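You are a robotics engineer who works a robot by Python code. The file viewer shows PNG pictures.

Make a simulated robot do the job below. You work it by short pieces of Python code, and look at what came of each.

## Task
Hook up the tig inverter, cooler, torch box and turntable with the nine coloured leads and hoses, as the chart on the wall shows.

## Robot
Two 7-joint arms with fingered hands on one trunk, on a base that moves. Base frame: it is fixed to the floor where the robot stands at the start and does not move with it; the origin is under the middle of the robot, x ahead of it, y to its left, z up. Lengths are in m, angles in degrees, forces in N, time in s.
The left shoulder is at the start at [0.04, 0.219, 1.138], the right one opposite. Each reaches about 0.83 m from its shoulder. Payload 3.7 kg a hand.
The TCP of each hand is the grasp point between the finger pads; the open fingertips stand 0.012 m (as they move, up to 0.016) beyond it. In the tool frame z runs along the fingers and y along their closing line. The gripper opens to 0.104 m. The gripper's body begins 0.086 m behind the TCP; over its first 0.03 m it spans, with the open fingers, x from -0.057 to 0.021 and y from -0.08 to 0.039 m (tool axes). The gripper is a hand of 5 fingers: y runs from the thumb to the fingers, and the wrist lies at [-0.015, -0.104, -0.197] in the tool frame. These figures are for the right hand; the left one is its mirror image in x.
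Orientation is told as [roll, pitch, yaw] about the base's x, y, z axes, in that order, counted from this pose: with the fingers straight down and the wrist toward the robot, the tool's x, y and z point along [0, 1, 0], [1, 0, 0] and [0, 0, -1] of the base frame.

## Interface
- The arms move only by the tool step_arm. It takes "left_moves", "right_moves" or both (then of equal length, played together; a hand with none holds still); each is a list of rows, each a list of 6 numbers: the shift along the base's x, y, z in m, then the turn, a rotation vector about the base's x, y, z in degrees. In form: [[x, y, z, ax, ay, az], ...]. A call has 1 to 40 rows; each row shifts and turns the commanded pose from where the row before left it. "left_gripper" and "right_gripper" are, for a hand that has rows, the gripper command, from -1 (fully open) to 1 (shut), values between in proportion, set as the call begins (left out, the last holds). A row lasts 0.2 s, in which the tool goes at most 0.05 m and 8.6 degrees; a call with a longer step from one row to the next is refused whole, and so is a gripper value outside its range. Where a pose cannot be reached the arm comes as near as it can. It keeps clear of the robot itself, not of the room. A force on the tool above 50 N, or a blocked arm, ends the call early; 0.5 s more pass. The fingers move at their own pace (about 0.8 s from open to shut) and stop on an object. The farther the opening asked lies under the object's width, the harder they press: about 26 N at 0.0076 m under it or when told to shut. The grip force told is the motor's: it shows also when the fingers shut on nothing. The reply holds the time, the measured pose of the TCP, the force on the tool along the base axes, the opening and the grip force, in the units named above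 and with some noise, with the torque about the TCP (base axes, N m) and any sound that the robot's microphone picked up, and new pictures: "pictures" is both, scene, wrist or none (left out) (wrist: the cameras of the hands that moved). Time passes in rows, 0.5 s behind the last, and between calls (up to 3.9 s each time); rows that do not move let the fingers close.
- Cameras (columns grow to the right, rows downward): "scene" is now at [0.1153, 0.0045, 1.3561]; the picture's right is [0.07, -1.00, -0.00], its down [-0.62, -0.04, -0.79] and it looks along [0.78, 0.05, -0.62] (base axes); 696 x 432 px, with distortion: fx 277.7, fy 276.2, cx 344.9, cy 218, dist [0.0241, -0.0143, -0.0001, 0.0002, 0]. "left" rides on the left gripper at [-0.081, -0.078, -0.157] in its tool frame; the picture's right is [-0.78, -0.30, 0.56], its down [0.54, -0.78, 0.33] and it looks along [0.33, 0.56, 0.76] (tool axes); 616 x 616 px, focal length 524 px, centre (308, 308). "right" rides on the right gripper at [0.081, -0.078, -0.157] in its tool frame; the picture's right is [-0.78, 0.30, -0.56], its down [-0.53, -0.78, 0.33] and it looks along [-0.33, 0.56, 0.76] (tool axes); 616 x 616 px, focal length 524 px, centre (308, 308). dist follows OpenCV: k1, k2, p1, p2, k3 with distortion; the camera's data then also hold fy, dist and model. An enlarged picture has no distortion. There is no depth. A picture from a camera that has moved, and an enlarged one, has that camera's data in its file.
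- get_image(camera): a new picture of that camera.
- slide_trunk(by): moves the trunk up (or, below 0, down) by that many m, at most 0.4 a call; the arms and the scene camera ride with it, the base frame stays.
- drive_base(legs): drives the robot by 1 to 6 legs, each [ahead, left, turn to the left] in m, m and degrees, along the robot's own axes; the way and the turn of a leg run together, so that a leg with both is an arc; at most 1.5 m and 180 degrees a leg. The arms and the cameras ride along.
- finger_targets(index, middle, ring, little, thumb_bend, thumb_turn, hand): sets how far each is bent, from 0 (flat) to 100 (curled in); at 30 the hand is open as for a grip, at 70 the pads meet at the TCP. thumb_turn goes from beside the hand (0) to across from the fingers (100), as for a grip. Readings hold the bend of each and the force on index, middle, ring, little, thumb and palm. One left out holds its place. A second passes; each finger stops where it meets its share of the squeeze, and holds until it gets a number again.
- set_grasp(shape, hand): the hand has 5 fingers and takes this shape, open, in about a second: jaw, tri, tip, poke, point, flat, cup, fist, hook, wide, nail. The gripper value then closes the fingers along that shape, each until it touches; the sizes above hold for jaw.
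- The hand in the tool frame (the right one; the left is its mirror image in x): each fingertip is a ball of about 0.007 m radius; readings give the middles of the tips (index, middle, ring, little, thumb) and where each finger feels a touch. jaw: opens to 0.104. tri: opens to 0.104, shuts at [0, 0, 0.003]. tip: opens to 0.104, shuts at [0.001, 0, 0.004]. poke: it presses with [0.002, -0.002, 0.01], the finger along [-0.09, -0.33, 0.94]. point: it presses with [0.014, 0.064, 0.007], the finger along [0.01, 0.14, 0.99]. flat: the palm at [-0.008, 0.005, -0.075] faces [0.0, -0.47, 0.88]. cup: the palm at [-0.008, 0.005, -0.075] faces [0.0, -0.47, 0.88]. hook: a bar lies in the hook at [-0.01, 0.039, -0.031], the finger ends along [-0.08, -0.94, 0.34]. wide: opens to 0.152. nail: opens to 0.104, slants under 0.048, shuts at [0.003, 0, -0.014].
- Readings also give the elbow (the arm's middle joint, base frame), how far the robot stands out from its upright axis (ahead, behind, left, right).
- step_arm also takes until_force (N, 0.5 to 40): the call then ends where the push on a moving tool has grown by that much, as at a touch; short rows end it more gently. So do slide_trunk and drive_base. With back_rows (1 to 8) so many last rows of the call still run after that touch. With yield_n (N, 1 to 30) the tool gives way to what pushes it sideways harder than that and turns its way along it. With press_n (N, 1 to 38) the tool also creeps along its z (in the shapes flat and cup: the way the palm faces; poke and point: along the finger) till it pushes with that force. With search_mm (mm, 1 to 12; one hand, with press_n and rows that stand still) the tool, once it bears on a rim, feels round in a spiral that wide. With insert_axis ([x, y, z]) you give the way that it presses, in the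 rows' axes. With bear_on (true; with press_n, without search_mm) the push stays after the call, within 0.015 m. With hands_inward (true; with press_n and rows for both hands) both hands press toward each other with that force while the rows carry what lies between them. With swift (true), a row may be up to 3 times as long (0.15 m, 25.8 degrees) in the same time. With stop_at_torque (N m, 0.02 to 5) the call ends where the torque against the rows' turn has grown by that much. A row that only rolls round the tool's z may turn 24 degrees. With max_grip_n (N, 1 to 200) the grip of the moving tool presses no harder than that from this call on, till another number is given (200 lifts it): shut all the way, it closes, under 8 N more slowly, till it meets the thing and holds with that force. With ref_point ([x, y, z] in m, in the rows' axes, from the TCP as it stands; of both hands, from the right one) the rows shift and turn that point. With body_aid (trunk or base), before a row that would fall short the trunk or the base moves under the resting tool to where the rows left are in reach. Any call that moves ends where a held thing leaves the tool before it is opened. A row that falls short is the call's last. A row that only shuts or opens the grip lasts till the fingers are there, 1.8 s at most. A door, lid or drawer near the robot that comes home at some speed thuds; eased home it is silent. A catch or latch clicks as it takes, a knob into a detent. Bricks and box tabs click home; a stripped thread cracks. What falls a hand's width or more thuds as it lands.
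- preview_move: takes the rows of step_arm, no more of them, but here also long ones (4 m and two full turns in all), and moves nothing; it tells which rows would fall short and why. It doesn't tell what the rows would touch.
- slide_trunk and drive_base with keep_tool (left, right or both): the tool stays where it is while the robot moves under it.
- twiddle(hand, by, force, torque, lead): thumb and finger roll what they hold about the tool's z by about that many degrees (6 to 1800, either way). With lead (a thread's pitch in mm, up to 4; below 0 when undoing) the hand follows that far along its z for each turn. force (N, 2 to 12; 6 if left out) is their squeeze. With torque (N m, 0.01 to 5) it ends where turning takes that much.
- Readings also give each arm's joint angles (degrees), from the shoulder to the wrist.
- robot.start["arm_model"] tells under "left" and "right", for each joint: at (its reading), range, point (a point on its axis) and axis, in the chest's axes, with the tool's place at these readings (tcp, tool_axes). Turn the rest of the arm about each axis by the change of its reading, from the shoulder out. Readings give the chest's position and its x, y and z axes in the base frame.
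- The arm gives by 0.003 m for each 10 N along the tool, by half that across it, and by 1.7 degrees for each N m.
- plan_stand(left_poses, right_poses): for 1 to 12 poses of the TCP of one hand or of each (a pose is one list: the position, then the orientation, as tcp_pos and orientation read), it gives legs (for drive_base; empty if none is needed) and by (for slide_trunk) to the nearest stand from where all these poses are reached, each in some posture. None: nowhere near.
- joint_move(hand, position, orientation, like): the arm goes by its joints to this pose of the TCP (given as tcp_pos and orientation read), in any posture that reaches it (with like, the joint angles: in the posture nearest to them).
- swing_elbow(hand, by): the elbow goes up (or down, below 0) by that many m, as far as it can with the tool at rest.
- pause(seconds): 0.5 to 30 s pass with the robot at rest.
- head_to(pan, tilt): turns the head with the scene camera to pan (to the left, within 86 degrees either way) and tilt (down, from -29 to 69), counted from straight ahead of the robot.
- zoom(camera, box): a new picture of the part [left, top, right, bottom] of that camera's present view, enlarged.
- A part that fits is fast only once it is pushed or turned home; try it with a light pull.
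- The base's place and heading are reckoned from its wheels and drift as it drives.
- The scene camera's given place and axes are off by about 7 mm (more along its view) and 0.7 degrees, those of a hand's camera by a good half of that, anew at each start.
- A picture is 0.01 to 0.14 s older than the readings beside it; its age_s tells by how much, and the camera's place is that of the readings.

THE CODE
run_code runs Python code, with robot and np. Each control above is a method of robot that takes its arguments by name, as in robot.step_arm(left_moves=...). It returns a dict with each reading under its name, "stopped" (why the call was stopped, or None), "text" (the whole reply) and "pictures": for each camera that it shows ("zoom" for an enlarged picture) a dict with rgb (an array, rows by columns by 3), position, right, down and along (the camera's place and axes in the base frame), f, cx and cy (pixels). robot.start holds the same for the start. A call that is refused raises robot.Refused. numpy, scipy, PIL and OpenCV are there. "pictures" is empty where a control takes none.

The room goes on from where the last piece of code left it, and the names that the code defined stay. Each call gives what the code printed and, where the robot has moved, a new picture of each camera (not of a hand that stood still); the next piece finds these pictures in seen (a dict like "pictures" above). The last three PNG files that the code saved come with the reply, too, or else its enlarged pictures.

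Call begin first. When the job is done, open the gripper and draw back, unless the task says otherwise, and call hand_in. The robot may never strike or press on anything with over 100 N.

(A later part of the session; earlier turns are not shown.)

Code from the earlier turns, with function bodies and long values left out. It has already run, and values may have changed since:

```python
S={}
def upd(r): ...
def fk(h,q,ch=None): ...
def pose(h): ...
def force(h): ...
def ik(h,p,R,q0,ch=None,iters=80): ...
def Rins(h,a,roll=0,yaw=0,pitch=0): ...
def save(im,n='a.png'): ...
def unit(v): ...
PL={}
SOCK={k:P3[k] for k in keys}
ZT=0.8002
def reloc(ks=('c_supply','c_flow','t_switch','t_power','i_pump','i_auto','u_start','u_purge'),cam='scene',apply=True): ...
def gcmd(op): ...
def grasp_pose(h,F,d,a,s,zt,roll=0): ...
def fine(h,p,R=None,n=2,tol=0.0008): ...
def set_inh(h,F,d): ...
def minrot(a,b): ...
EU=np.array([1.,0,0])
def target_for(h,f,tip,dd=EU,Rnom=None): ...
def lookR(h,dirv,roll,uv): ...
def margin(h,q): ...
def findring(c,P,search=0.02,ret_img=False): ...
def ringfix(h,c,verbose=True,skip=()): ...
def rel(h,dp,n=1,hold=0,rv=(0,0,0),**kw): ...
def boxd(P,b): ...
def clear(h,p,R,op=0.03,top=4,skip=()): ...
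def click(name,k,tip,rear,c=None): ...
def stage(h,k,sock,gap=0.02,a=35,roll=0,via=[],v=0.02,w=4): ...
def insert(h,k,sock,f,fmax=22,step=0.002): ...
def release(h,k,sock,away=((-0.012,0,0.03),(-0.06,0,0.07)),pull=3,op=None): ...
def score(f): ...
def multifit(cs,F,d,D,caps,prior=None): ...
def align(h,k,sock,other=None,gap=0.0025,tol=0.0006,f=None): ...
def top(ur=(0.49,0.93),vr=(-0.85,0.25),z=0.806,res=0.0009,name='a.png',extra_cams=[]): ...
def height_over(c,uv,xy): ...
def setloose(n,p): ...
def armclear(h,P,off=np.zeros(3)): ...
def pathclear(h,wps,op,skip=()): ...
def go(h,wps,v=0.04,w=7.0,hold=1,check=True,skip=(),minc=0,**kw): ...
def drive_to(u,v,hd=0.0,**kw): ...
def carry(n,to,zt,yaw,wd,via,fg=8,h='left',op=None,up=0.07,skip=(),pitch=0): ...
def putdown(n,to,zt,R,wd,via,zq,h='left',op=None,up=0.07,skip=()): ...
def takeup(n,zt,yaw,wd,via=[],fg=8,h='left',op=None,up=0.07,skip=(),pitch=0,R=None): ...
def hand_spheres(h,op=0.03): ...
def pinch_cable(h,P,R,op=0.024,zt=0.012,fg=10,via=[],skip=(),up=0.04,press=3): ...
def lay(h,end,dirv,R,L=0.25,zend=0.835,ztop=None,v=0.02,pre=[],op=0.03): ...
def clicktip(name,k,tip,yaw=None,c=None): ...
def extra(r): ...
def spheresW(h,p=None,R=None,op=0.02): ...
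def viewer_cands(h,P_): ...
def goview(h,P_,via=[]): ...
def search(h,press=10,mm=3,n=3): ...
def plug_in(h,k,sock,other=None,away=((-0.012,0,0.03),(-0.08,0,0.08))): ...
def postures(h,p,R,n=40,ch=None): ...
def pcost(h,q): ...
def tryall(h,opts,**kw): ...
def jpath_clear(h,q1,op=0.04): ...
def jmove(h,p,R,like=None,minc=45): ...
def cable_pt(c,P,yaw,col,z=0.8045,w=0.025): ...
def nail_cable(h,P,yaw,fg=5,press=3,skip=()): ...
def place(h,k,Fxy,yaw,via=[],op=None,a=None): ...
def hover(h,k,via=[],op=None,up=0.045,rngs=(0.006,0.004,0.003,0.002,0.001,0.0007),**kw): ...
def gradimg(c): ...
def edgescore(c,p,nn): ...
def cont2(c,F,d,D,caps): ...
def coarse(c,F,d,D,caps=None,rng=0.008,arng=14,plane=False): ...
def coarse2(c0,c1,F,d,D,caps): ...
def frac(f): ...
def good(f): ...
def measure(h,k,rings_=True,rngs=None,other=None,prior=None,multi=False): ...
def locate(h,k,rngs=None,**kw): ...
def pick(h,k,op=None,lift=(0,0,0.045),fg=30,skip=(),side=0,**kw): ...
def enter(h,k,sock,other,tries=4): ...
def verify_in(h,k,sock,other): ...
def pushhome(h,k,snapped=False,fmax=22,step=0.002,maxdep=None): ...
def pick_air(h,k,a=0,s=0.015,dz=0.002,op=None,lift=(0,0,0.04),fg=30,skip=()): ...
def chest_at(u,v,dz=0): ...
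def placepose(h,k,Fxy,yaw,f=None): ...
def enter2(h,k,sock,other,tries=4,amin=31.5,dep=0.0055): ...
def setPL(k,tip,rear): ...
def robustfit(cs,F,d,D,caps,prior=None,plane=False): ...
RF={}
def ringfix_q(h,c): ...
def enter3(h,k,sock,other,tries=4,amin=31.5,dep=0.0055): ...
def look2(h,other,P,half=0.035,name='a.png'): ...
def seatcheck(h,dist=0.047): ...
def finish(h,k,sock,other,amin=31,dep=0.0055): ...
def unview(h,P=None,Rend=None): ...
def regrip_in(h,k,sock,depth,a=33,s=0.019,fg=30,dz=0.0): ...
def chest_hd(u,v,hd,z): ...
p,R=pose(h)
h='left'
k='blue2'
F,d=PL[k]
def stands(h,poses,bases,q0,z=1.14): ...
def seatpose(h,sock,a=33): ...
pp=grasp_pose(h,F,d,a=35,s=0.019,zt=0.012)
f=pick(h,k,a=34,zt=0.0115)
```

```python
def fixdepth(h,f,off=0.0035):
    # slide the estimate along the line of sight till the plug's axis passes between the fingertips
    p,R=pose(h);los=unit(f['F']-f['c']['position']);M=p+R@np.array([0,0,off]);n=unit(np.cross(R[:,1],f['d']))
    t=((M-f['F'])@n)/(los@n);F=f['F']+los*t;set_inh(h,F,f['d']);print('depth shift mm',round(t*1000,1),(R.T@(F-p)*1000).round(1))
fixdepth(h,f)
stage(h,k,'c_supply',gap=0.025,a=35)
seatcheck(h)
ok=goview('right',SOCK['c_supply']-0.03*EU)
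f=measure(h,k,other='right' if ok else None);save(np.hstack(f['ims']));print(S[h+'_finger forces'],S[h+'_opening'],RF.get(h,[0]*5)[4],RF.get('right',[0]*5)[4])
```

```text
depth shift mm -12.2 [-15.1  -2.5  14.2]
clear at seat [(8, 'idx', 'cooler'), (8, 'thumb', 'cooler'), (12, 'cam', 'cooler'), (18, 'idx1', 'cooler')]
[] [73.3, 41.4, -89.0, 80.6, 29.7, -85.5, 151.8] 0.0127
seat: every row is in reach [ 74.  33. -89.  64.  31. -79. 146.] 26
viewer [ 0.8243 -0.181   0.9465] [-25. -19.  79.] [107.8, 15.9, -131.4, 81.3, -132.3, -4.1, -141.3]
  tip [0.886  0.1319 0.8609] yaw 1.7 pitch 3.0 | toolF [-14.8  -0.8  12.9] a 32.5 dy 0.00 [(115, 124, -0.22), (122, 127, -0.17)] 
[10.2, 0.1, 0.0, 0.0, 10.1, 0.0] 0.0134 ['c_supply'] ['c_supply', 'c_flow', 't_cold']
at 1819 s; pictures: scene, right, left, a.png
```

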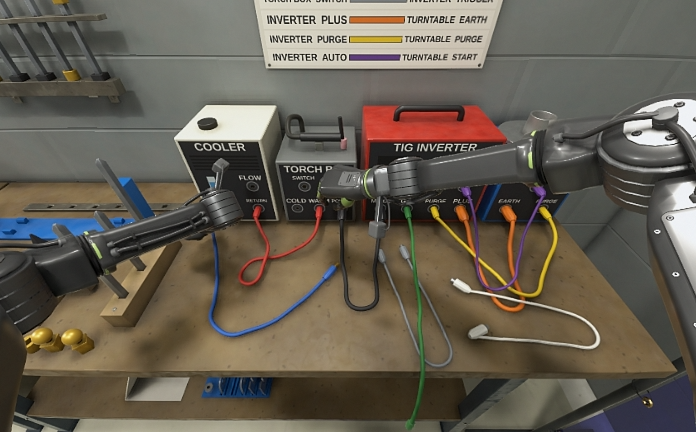

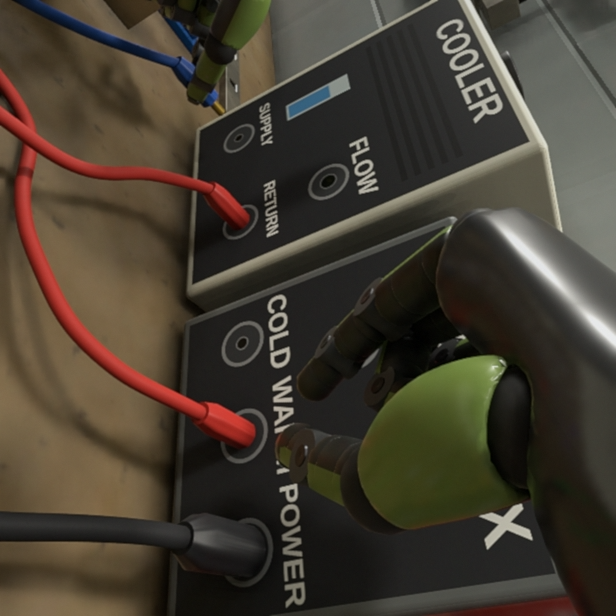

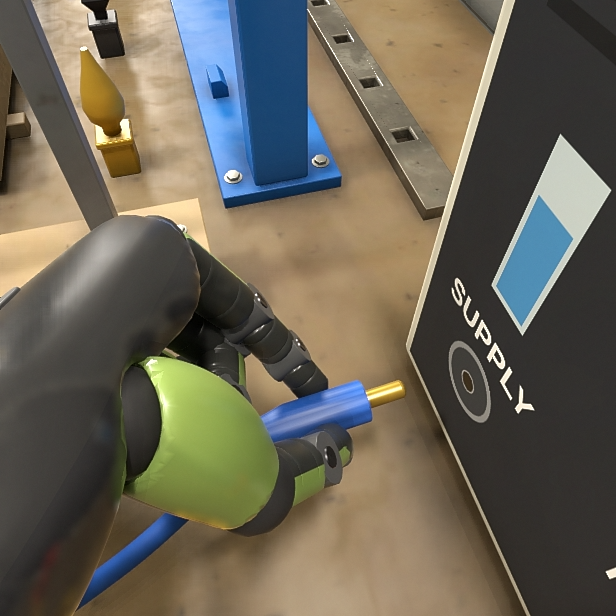

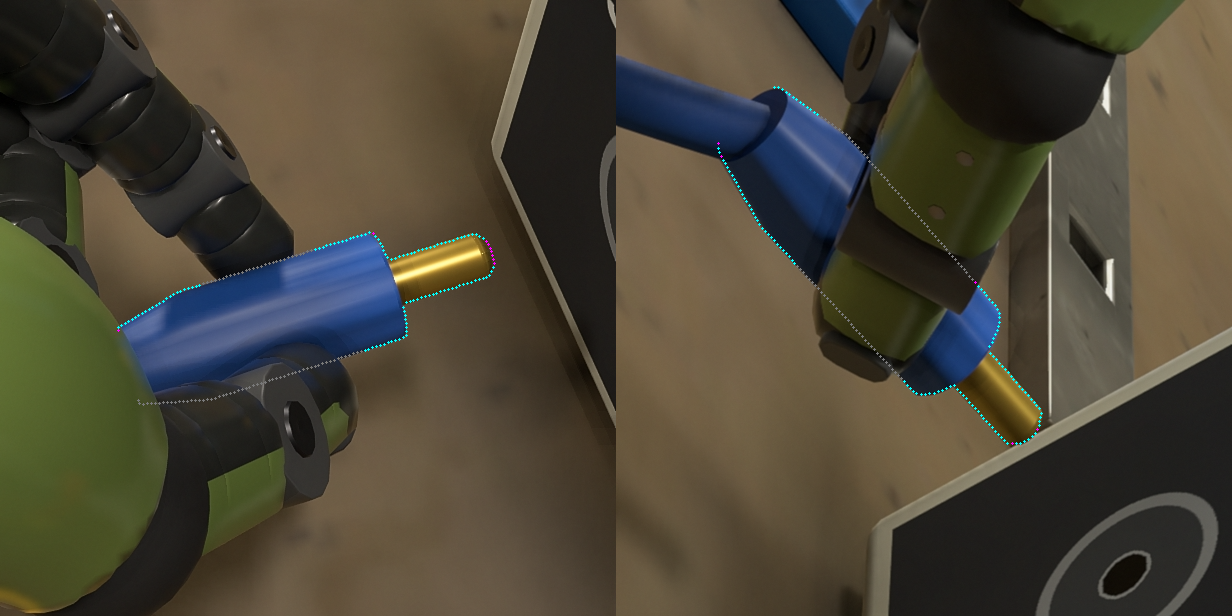

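```python
sn=finish(h,k,'c_supply','right',amin=33);print(sn)
```

```text
tip [0.8858 0.132  0.8609] yaw 1.8 pitch 2.9 | toolF [-14.7  -0.9  12.8] a 32.6 dy 0.00 [(114, 124, -0.22), (122, 126, -0.17)] 
keep pitch 0.4
  tip [0.8959 0.1275 0.8603] yaw 0.1 pitch 0.6 | toolF [-14.8  -2.8  12. ] a 32.4 dy 0.00 [(118, 125, -0.23), (120, 122, -0.18)] 
far err mm [-14.9  -0.8  -0. ] ['c_supply'] ['c_supply', 'c_flow', 't_cold']
  tip [0.906  0.1269 0.8609] yaw 0.1 pitch 0.6 | toolF [-15.1  -2.1  12.7] a 32.4 dy 0.00 [(115, 127, -0.25), (116, 119, -0.16)] 
err mm [-4.8 -1.3  0.6]
  tip [0.9071 0.1277 0.8601] yaw 0.3 pitch 0.5 | toolF [-15.2  -2.   13.1] a 32.5 dy 0.01 [(116, 126, -0.26), (115, 119, -0.16)] 
err mm [-3.7 -0.5 -0.2]
entered 4.3 [-1.6 -0.6 -0.3] False
  tip [0.9152 0.1279 0.8606] yaw -1.4 pitch 0.9 | toolF [-15.6  -3.7  14.2] a 32.1 dy -0.02 [(112, 123, -0.23), (102, 113, -0.11)] 
in-hole check mm [ 4.4 -0.3  0.3]
True [10.4, 0.0, 0.0, 0.0, 10.2, 0.0]
0.8:-4,-0,0 3.1:-3,1,0 6.9:-5,-0,-0 5.9:-7,-0,-0 8.0:-9,-1,1 8.3:-12,0,2 13.2:-10,-0,0['heard: snap'] 12.6:-12,-0,2 13.1:-17,-2,2
snapped True 0.0114 [22.6, 0.0, 0.1, 0.0, 24.8, 0.0]
pull -1.8:-5.1 -2.2:-1.2 -1.2:0.4 -1.6:4.0
released [0.3 0.6 0.3] []
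True
at 1843 s; pictures: scene, left, a.png, b.png, c.png
```

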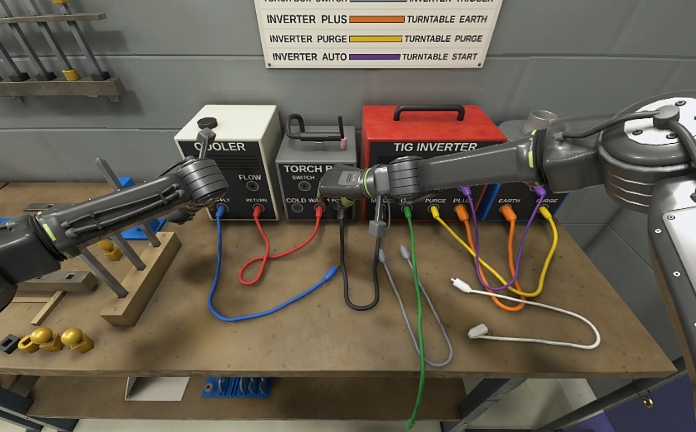

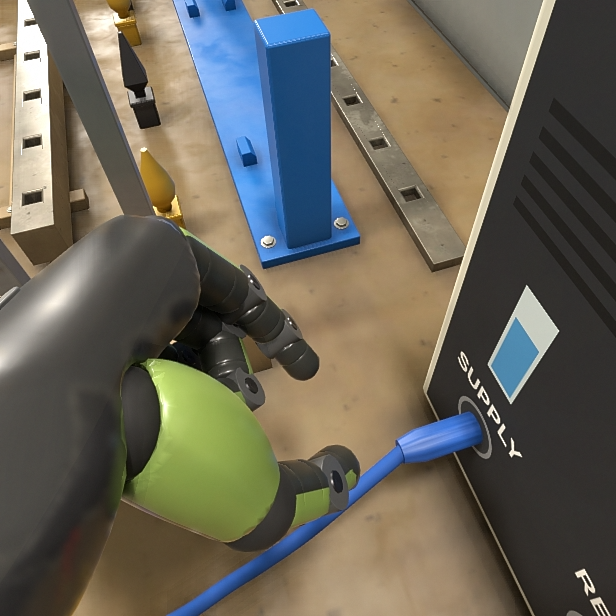

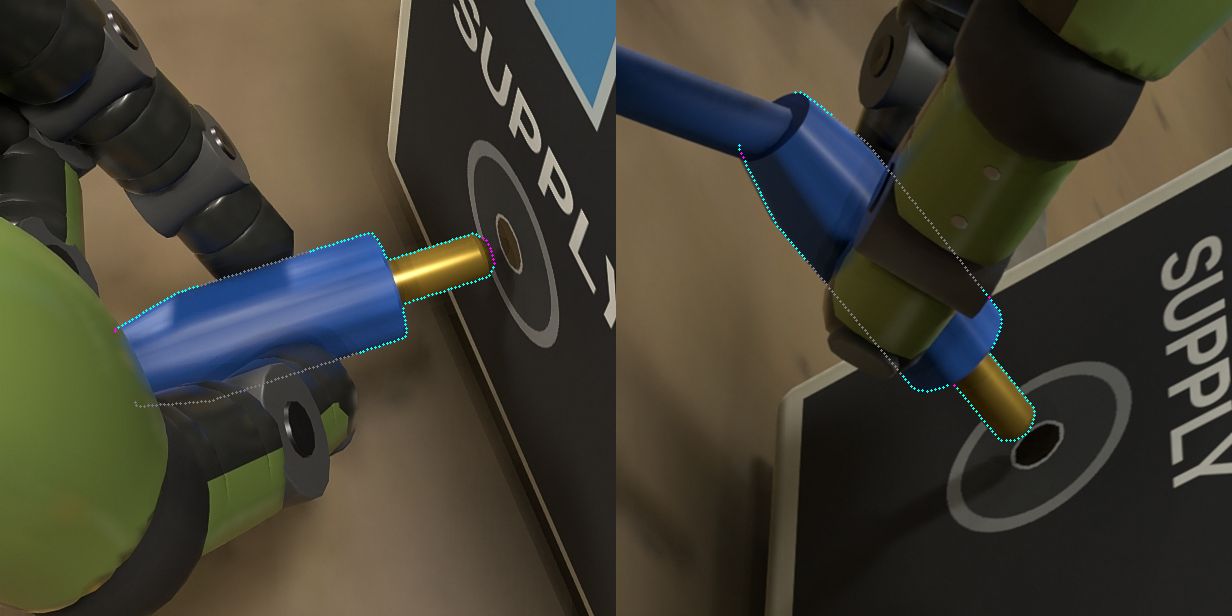

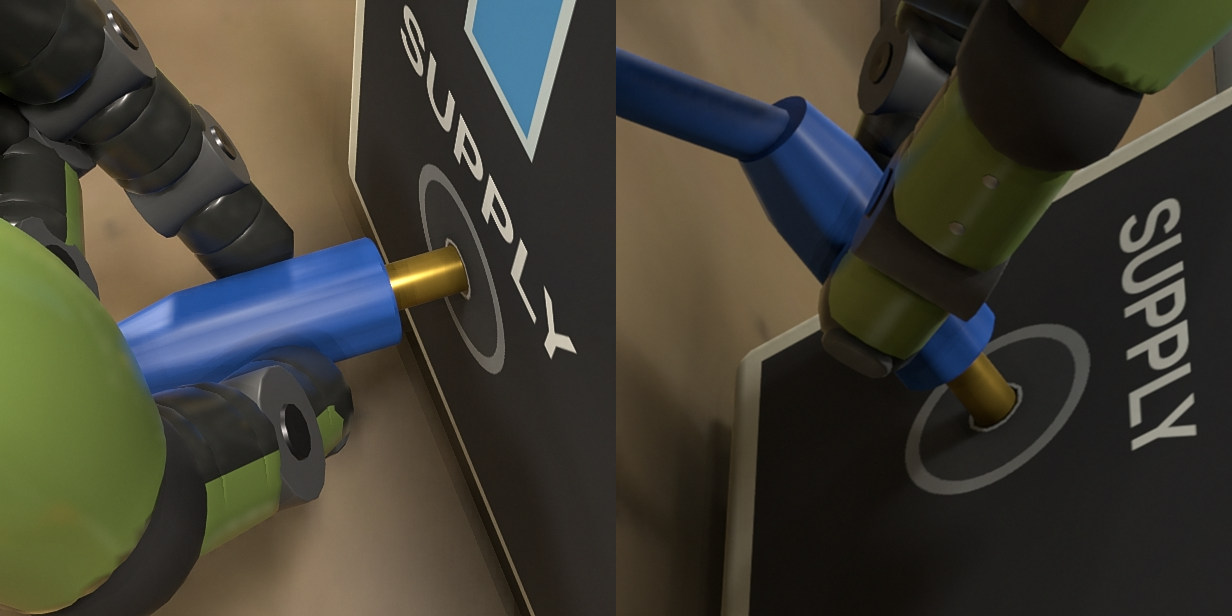

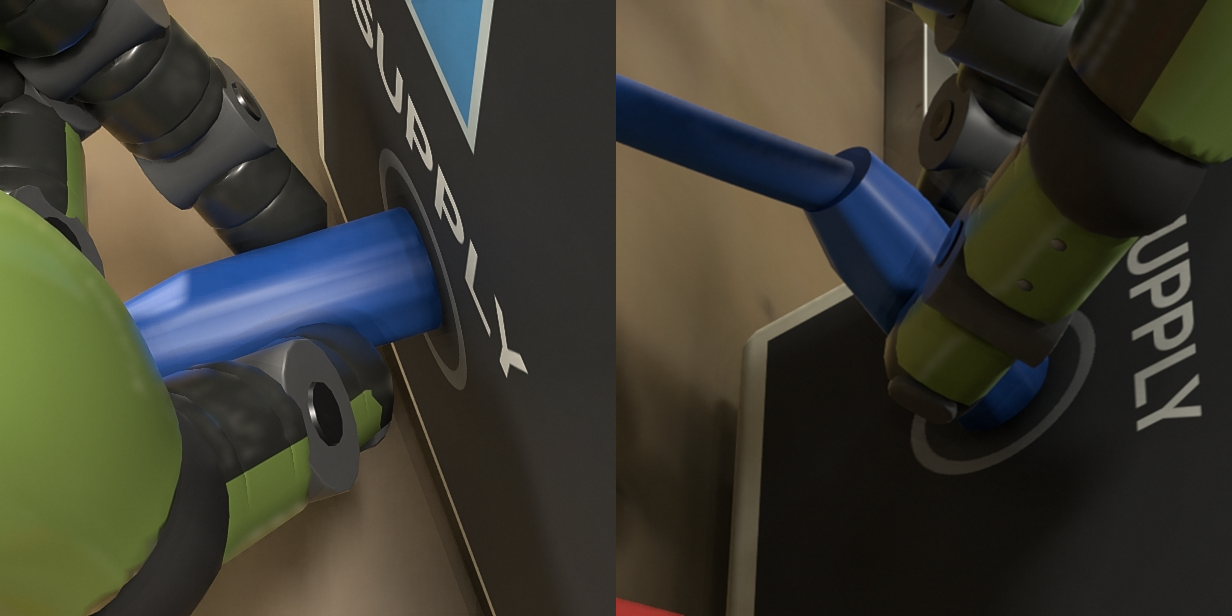

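```python
p,R=pose('right');go('right',[(p+[-0.05,-0.12,0.07],R)])
go('left',[(np.array([0.72,0.03,1.02]),Rins('left',25,0,-25))])
drive_to(0.22,-0.29)
reloc(['c_flow','t_switch','t_gas','i_pump','t_cold','i_trigger'])
top(vr=(-0.45,0.25),res=0.0007)
```

```text
reloc 5 shift mm [-0.1 -1.3] deg -0.05 res mm [0.1  0.12 0.1  0.07 0.08] base [ 0.219 -0.294  0.005]
at 1849 s; pictures: scene, right, left, a.png
```

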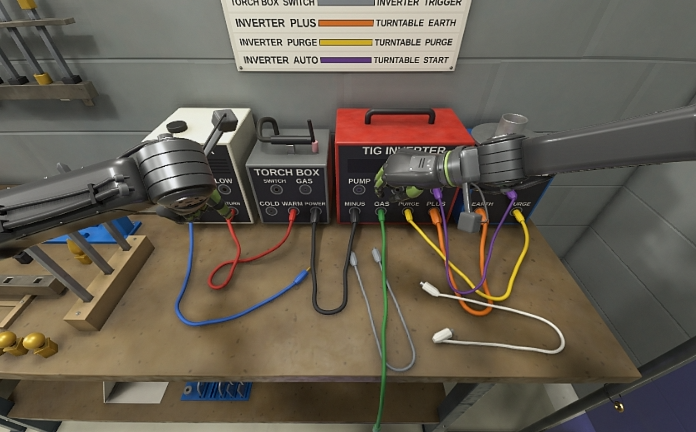

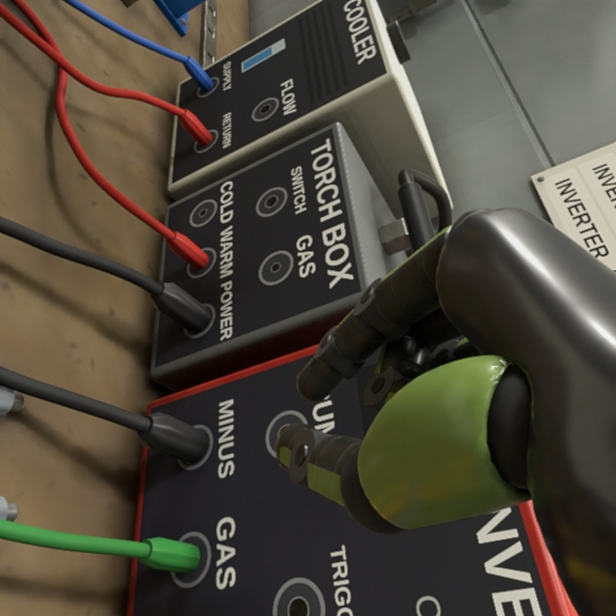

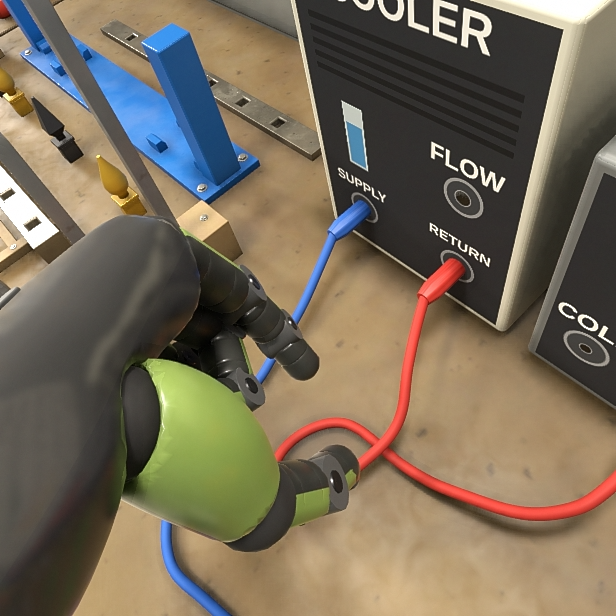

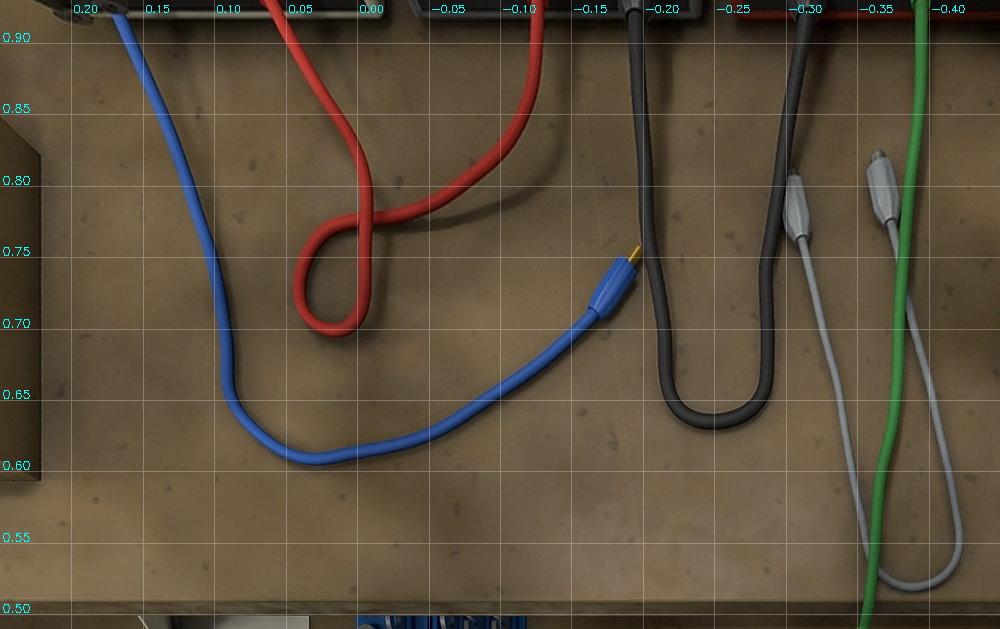

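```python
k='blue1';setPL(k,(0.756,-0.199),(0.71,-0.168))
f=hover(h,k,a=35,op=0.026);save(np.hstack(f['ims']))
assert good(f)
f=pick(h,k,a=35,zt=0.0115,op=0.026,side=0.0015)
fixdepth(h,f)
```

```text
blue1 [ 0.7426 -0.1899  0.8085] -34.0
clear []
locate blue1 [ 0.7415 -0.1899  0.8098] yaw -34.1 pitch -0.5 moved [-1.1  0.   1.4] [(198, 200, -0.18)] 
at [0.3 0.  0.6] [ 0.1  0.5 -0.4] [0.1, 0.1, 0.0, 0.0, 0.3, 0.0]
shut 0.0114 [10.7, 0.0, 0.0, 0.0, 10.9, 0.0] [-0.1 -0.1 -0.7] []
lifted 0.0114 [10.7, 0.0, 0.0, 0.0, 10.6, 0.0]
  tip [ 0.7541 -0.1996  0.8556] yaw -35.2 pitch -0.7 | toolF [-13.2  -2.8  11.9] a 35.3 dy -0.02 [(111, 111, -0.31)] 
depth shift mm 0.8 [-12.9  -2.5  12.6]
at 1861 s; pictures: scene, left, a.png
```

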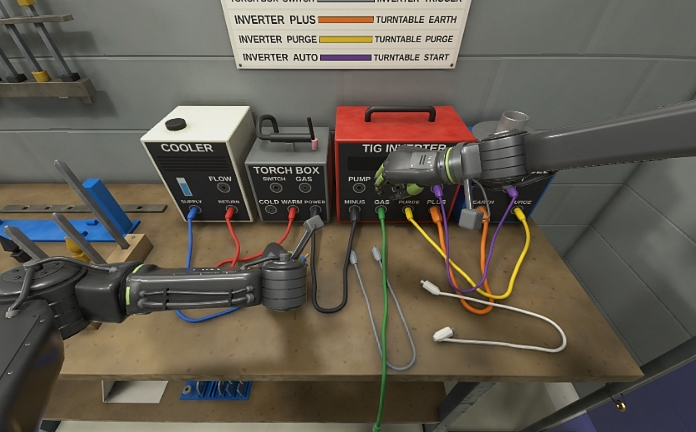

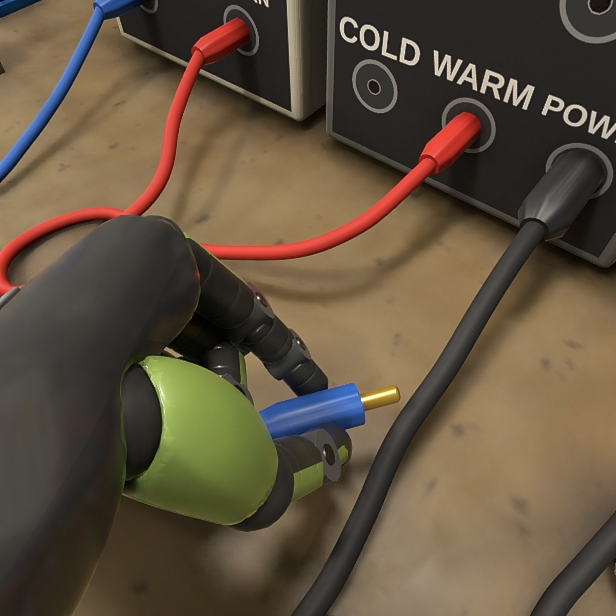

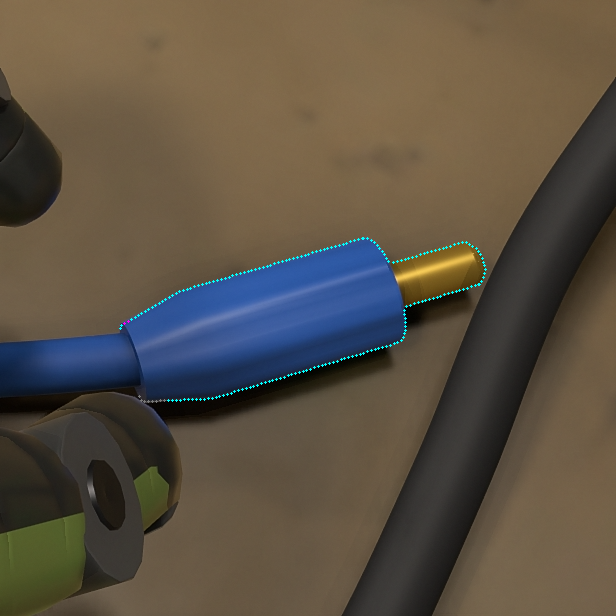

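```python
stage(h,k,'t_cold',gap=0.025,a=35,via=[(np.array([0.75,-0.14,0.90]),Rins(h,35,0,-15)),(np.array([0.83,-0.08,0.89]),Rins(h,35,0,0))])
assert seatcheck(h)
ok=goview('right',SOCK['t_cold']-0.03*EU)
f=measure(h,k,other='right' if ok else None);save(np.hstack(f['ims']));print(S[h+'_finger forces'],S[h+'_opening'],RF.get(h,[0]*5)[4],RF.get('right',[0]*5)[4])
if ok and good(f): sn=finish(h,k,'t_cold','right',amin=31);print(sn)
```

```text
clear at seat [(5, 'thumb', 'torch'), (6, 'idx', 'torch'), (15, 'idx1', 'torch'), (20, 'th2', 'torch')]
[] [70.9, 24.6, -84.5, 79.3, 26.4, -99.7, 156.2] 0.011
seat: every row is in reach [ 73.  18. -84.  62.  27. -91. 151.] 21
viewer [ 0.8119 -0.3702  0.936 ] [-25. -39.  84.] [94.4, 40.9, -123.2, 83.7, -136.7, -29.2, -154.2]
  tip [ 0.8862 -0.0798  0.8607] yaw 0.3 pitch 2.0 | toolF [-11.1  -0.5  13.7] a 33.3 dy -0.01 [(114, 116, -0.24), (118, 126, 0.11)] 
[10.6, 0.0, 0.0, 0.0, 10.6, 0.1] 0.0134 ['c_flow', 't_cold', 't_switch'] ['c_flow', 't_cold', 't_switch', 't_gas']
  tip [ 0.8862 -0.0798  0.8607] yaw 0.3 pitch 2.0 | toolF [-11.1  -0.4  13.7] a 33.3 dy -0.01 [(116, 116, -0.23), (116, 126, 0.11)] 
keep pitch 0
  tip [ 0.8946 -0.0792  0.8598] yaw 0.0 pitch 0.3 | toolF [-12.8  -1.5  14. ] a 33.3 dy -0.02 [(115, 117, -0.23), (112, 123, 0.16)] 
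far err mm [-16.2   0.8  -0.6] ['c_flow', 't_cold', 't_switch'] ['c_flow', 't_cold', 't_switch', 't_gas']
  tip [ 0.9055 -0.0805  0.8596] yaw -0.1 pitch 0.6 | toolF [-12.5  -2.6  14.8] a 33.0 dy -0.02 [(119, 119, -0.22), (110, 120, 0.2)] 
err mm [-5.3 -0.4 -0.8]
  tip [ 0.9078 -0.0804  0.8611] yaw -0.2 pitch 0.6 | toolF [-13.3  -2.4  12.3] a 33.0 dy -0.02 [(119, 119, -0.21), (109, 117, 0.19)] 
err mm [-3.  -0.3  0.7]
  tip [ 0.9078 -0.0822  0.8597] yaw -3.8 pitch -0.8 | toolF [-13.3  -1.3  14.8] a 34.4 dy -0.08 [(118, 120, -0.22), (120, 122, -0.21)] 
err mm [-3.  -2.1 -0.6]
entered 5.6 [-2.9 -0.8 -0.4] False
  tip [ 0.9161 -0.0801  0.8603] yaw -3.7 pitch -0.4 | toolF [-12.5  -1.7  14. ] a 34.0 dy -0.08 [(103, 112, -0.22), (93, 103, -0.2)] 
in-hole check mm [ 5.3 -0.  -0. ]
True [22.8, 0.1, 0.0, 0.0, 23.8, 0.0]
1.2:-5,-0,0 5.0:-4,-1,-0 5.4:-8,-2,-0 7.6:-11,-3,-0 6.8:-11,-1,-0 9.1:-14,-2,-0 11.6:-10,-2,1['heard: snap'] 12.0:-14,-2,1
snapped True 0.0104 [22.4, 0.0, 0.0, 0.0, 25.5, 0.0]
pull -2.1:-2.2 -2.2:-1.5 -2.4:0.9 -2.6:3.7
released [ 0.7 -0.   0.7] []
True
at 1890 s; pictures: scene, right, left, a.png, b.png, c.png
```

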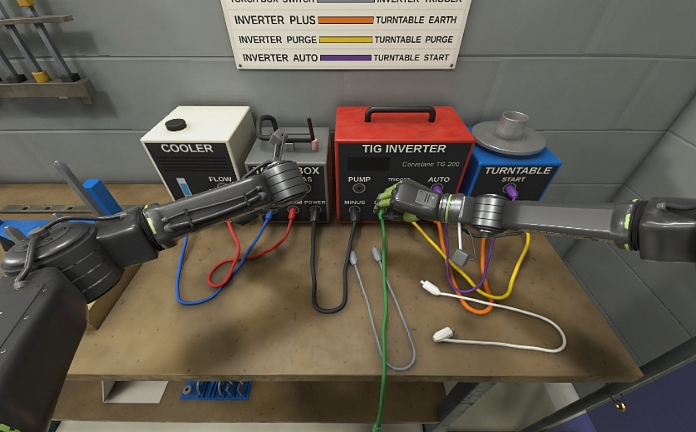

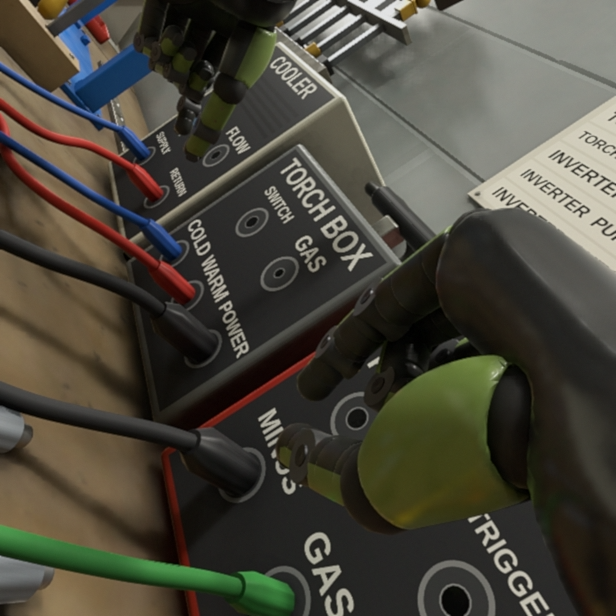

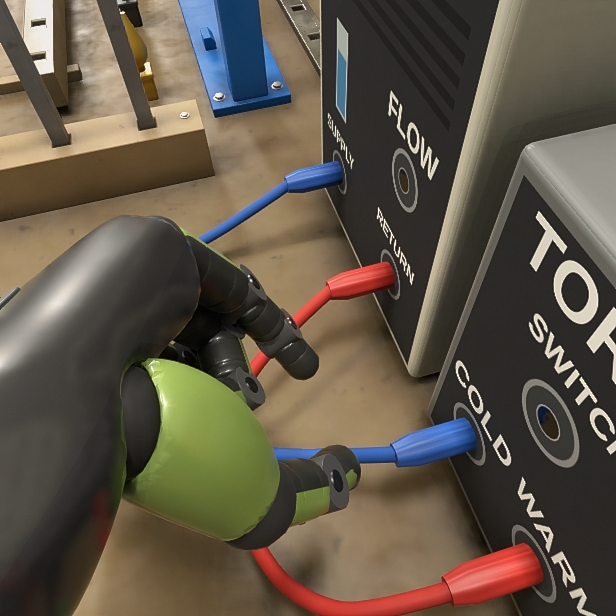

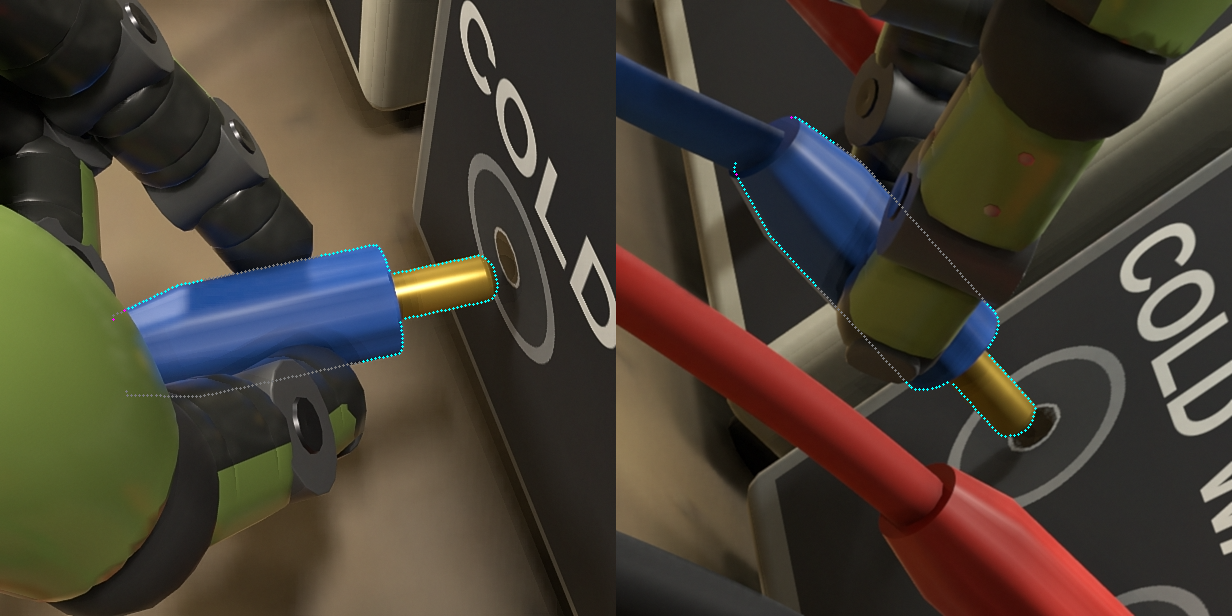

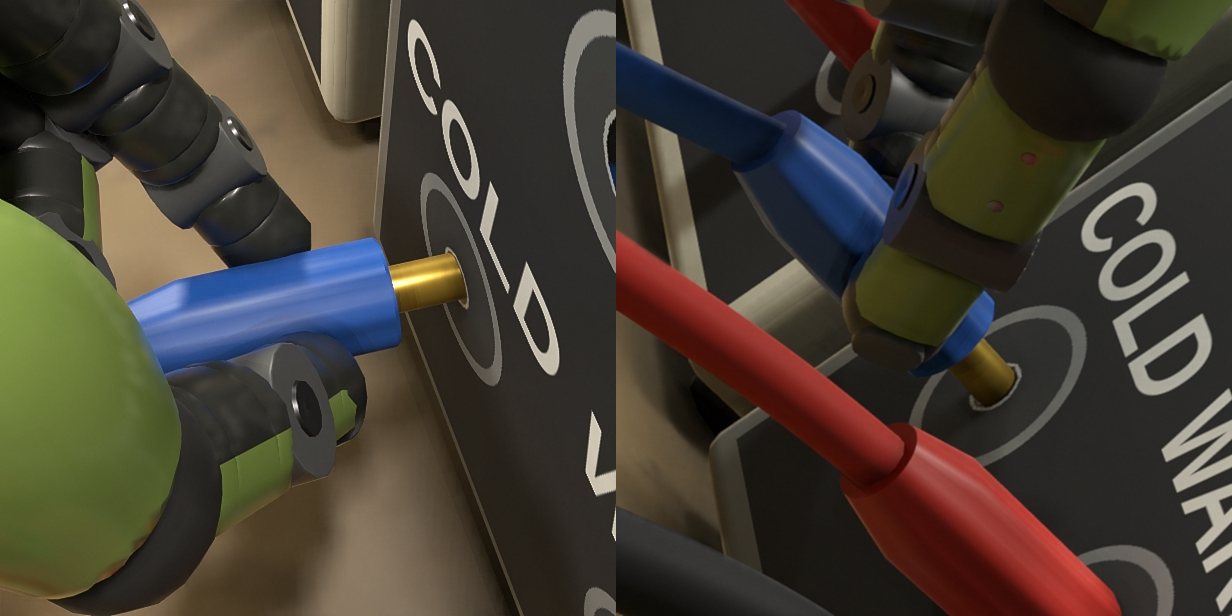

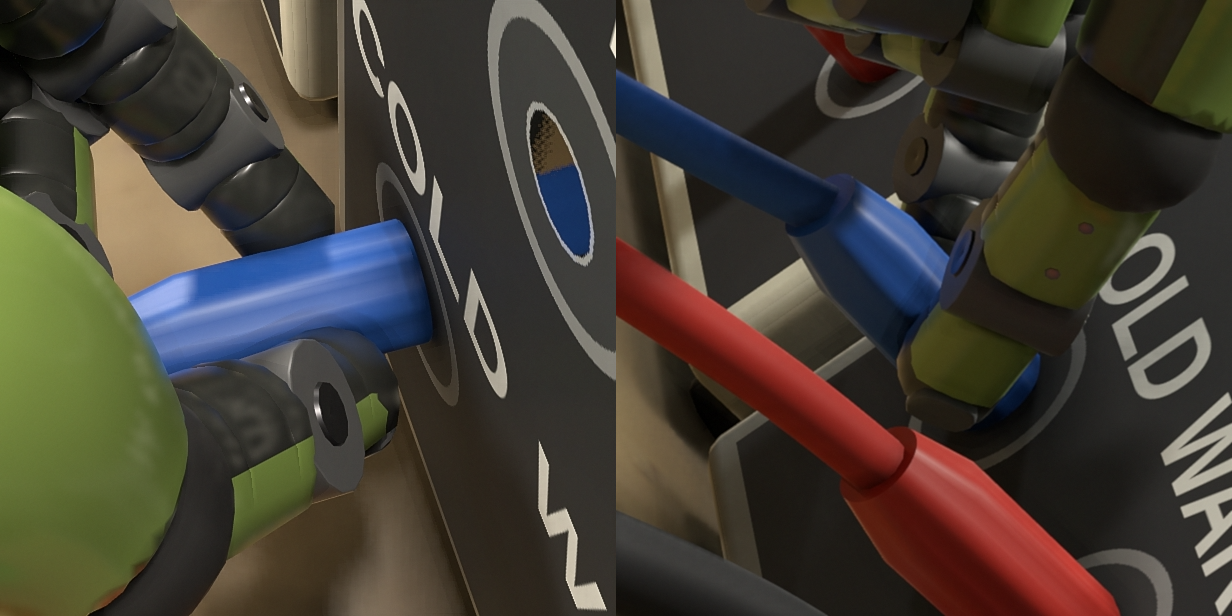

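```python
go('left',[(np.array([0.70,0.0,1.08]),Rins('left',15,0,-45)),(np.array([0.62,0.03,1.16]),Rins('left',15,0,-55))])
unview('right',[0.68,-0.45,1.08],Rins('right',10,0,70))
upd(robot.swing_elbow(hand='right',by=-0.10))
reloc(['c_flow','t_switch','t_gas','i_pump','i_trigger'])
top(vr=(-0.60,0.0),res=0.0006)
```

```text
right [108.1, 48.6, -85.4, 121.9, -108.0, 92.1, -84.9] [ 0.4671 -0.7352  1.2235]
reloc 5 shift mm [ 0. -0.] deg 0.03 res mm [0.1  0.06 0.07 0.03 0.07] base [ 0.219 -0.294  0.032]
at 1901 s; pictures: scene, right, left, a.png
```

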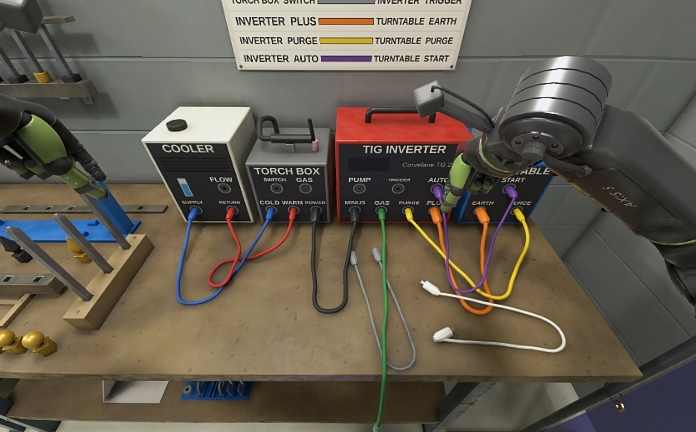

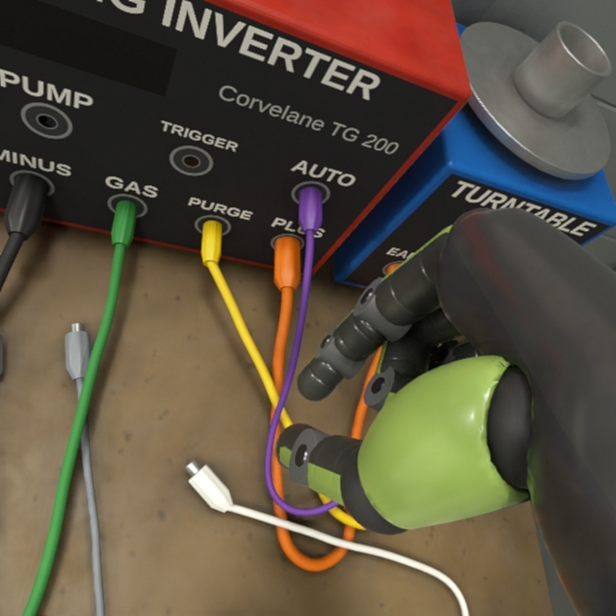

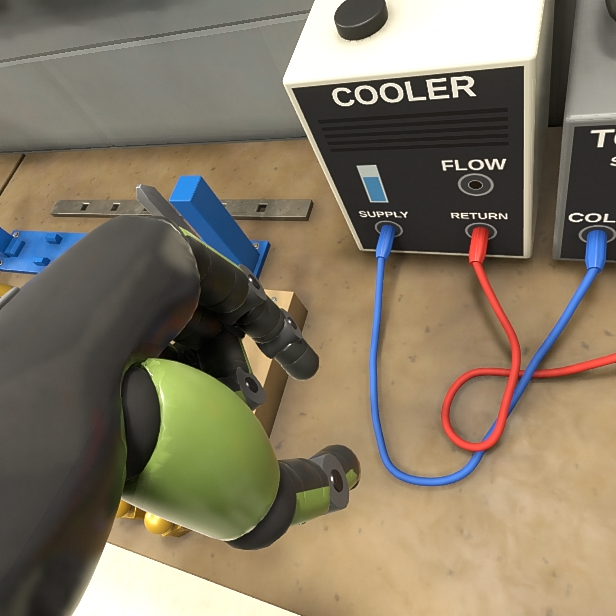

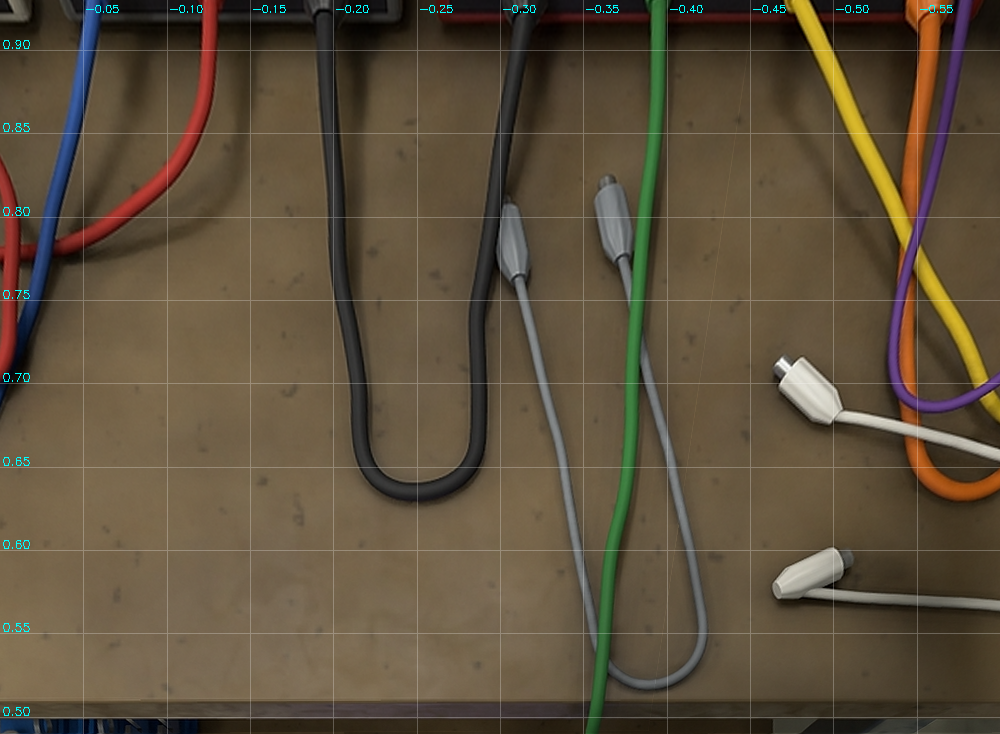

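```python
h='right';R=Rins(h,0,-4,88)
p=np.array([0.705,-0.3065,ZT+0.0145])
go(h,[(p+[0,-0.02,0.12],R),(p+[0,0,0.03],R)],**{h+'_gripper':gcmd(0.002)});fine(h,p+[0,0,0.03],R)
r=rel(h,[0,0,-0.03],6,1,until_force=2.5);print(pose(h)[0]-p,force(h).round(1),bool(r['stopped']))
if not r['stopped'] or pose(h)[0][2]-p[2]<0.003:
    r=rel(h,[0,0.055,0],7,1,until_force=5);print(pose(h)[0]-p,force(h).round(1),bool(r['stopped']))
    rel(h,[0,-0.01,0],2,0)
go(h,[(pose(h)[0]+[0,0,0.06],R),(np.array([0.68,-0.45,1.02]),Rins(h,5,0,60))],v=0.025)
top(vr=(-0.60,0.0),res=0.0006)
```

```text
[-0.0011 -0.     -0.0028] [0.5 0.3 1. ] False
[ 0.0005  0.0561 -0.0009] [ 2.  -0.8  0.3] False
at 1915 s; pictures: scene, right, a.png
```

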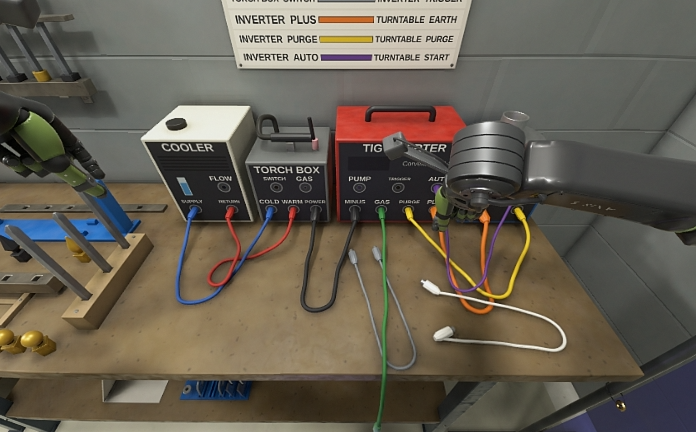

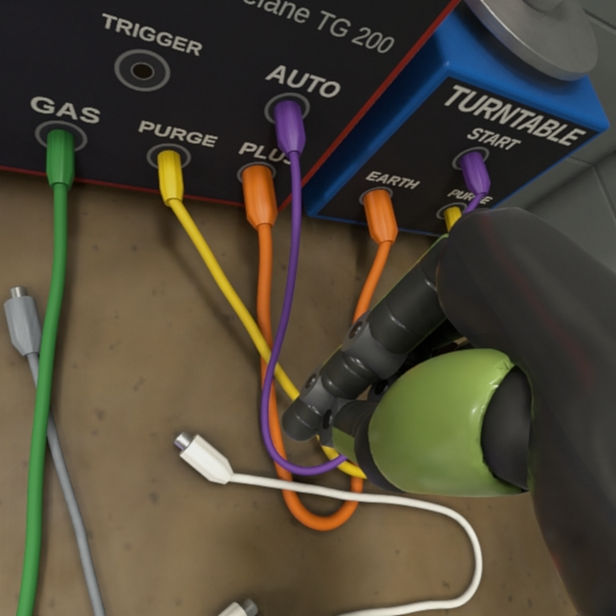

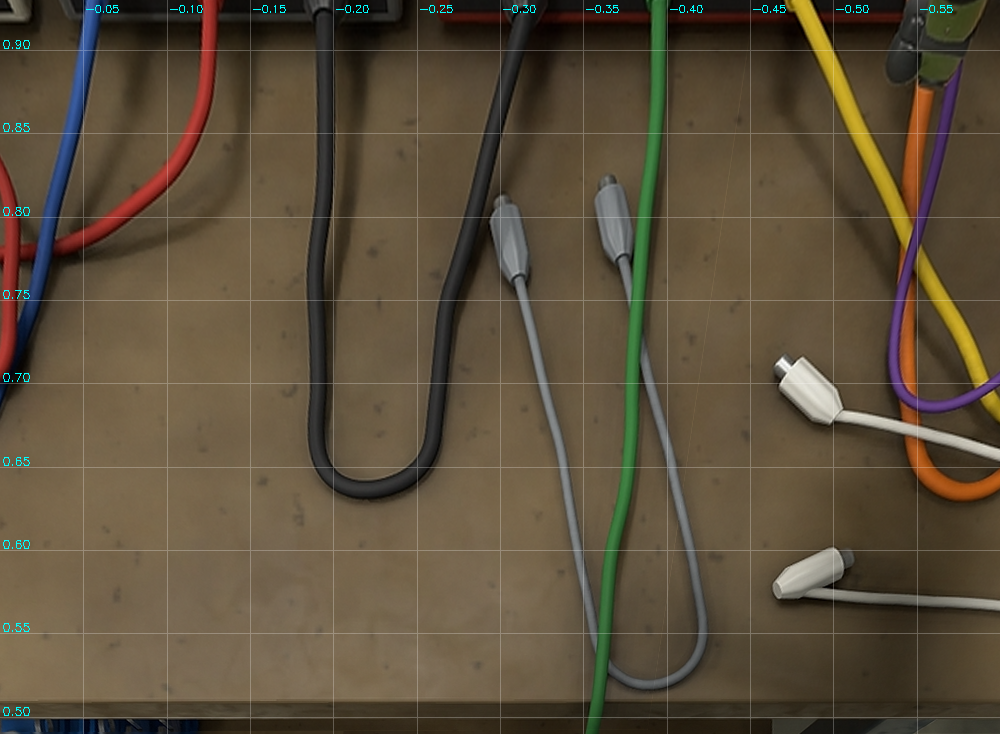

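```python
k='grey1';setPL(k,(0.812,-0.301),(0.762,-0.312))
f=hover(h,k,a=8,s=0.018,op=0.027);save(np.hstack(f['ims']))
assert good(f)
f=pick(h,k,a=8,s=0.018,op=0.027,side=-0.002,zt=0.012)
```

```text
grey1 [ 0.8022 -0.3031  0.8097] 12.4
clear []
locate grey1 [ 0.7946 -0.3022  0.8104] yaw 12.3 pitch 0.7 moved [-7.6  1.   0.7] [(157, 170, -0.07)] 
at [ 0.5 -0.7  3.9] [ 0.9 -0.6  1.1] [0.0, 0.1, 0.0, 0.0, 0.1, 0.0]
shut 0.0105 [25.0, 0.0, 0.1, 0.0, 24.9, 0.1] [-1.3 -0.1  0.2] []
lifted 0.0106 [25.1, 0.0, 0.0, 0.0, 25.0, 0.0]
  tip [ 0.8009 -0.3007  0.8537] yaw 19.8 pitch 7.1 | toolF [13.7 -0.7  9.5] a 0.4 dy -0.13 [(76, 90, 0.01)]
at 1929 s; pictures: scene, right, a.png
```

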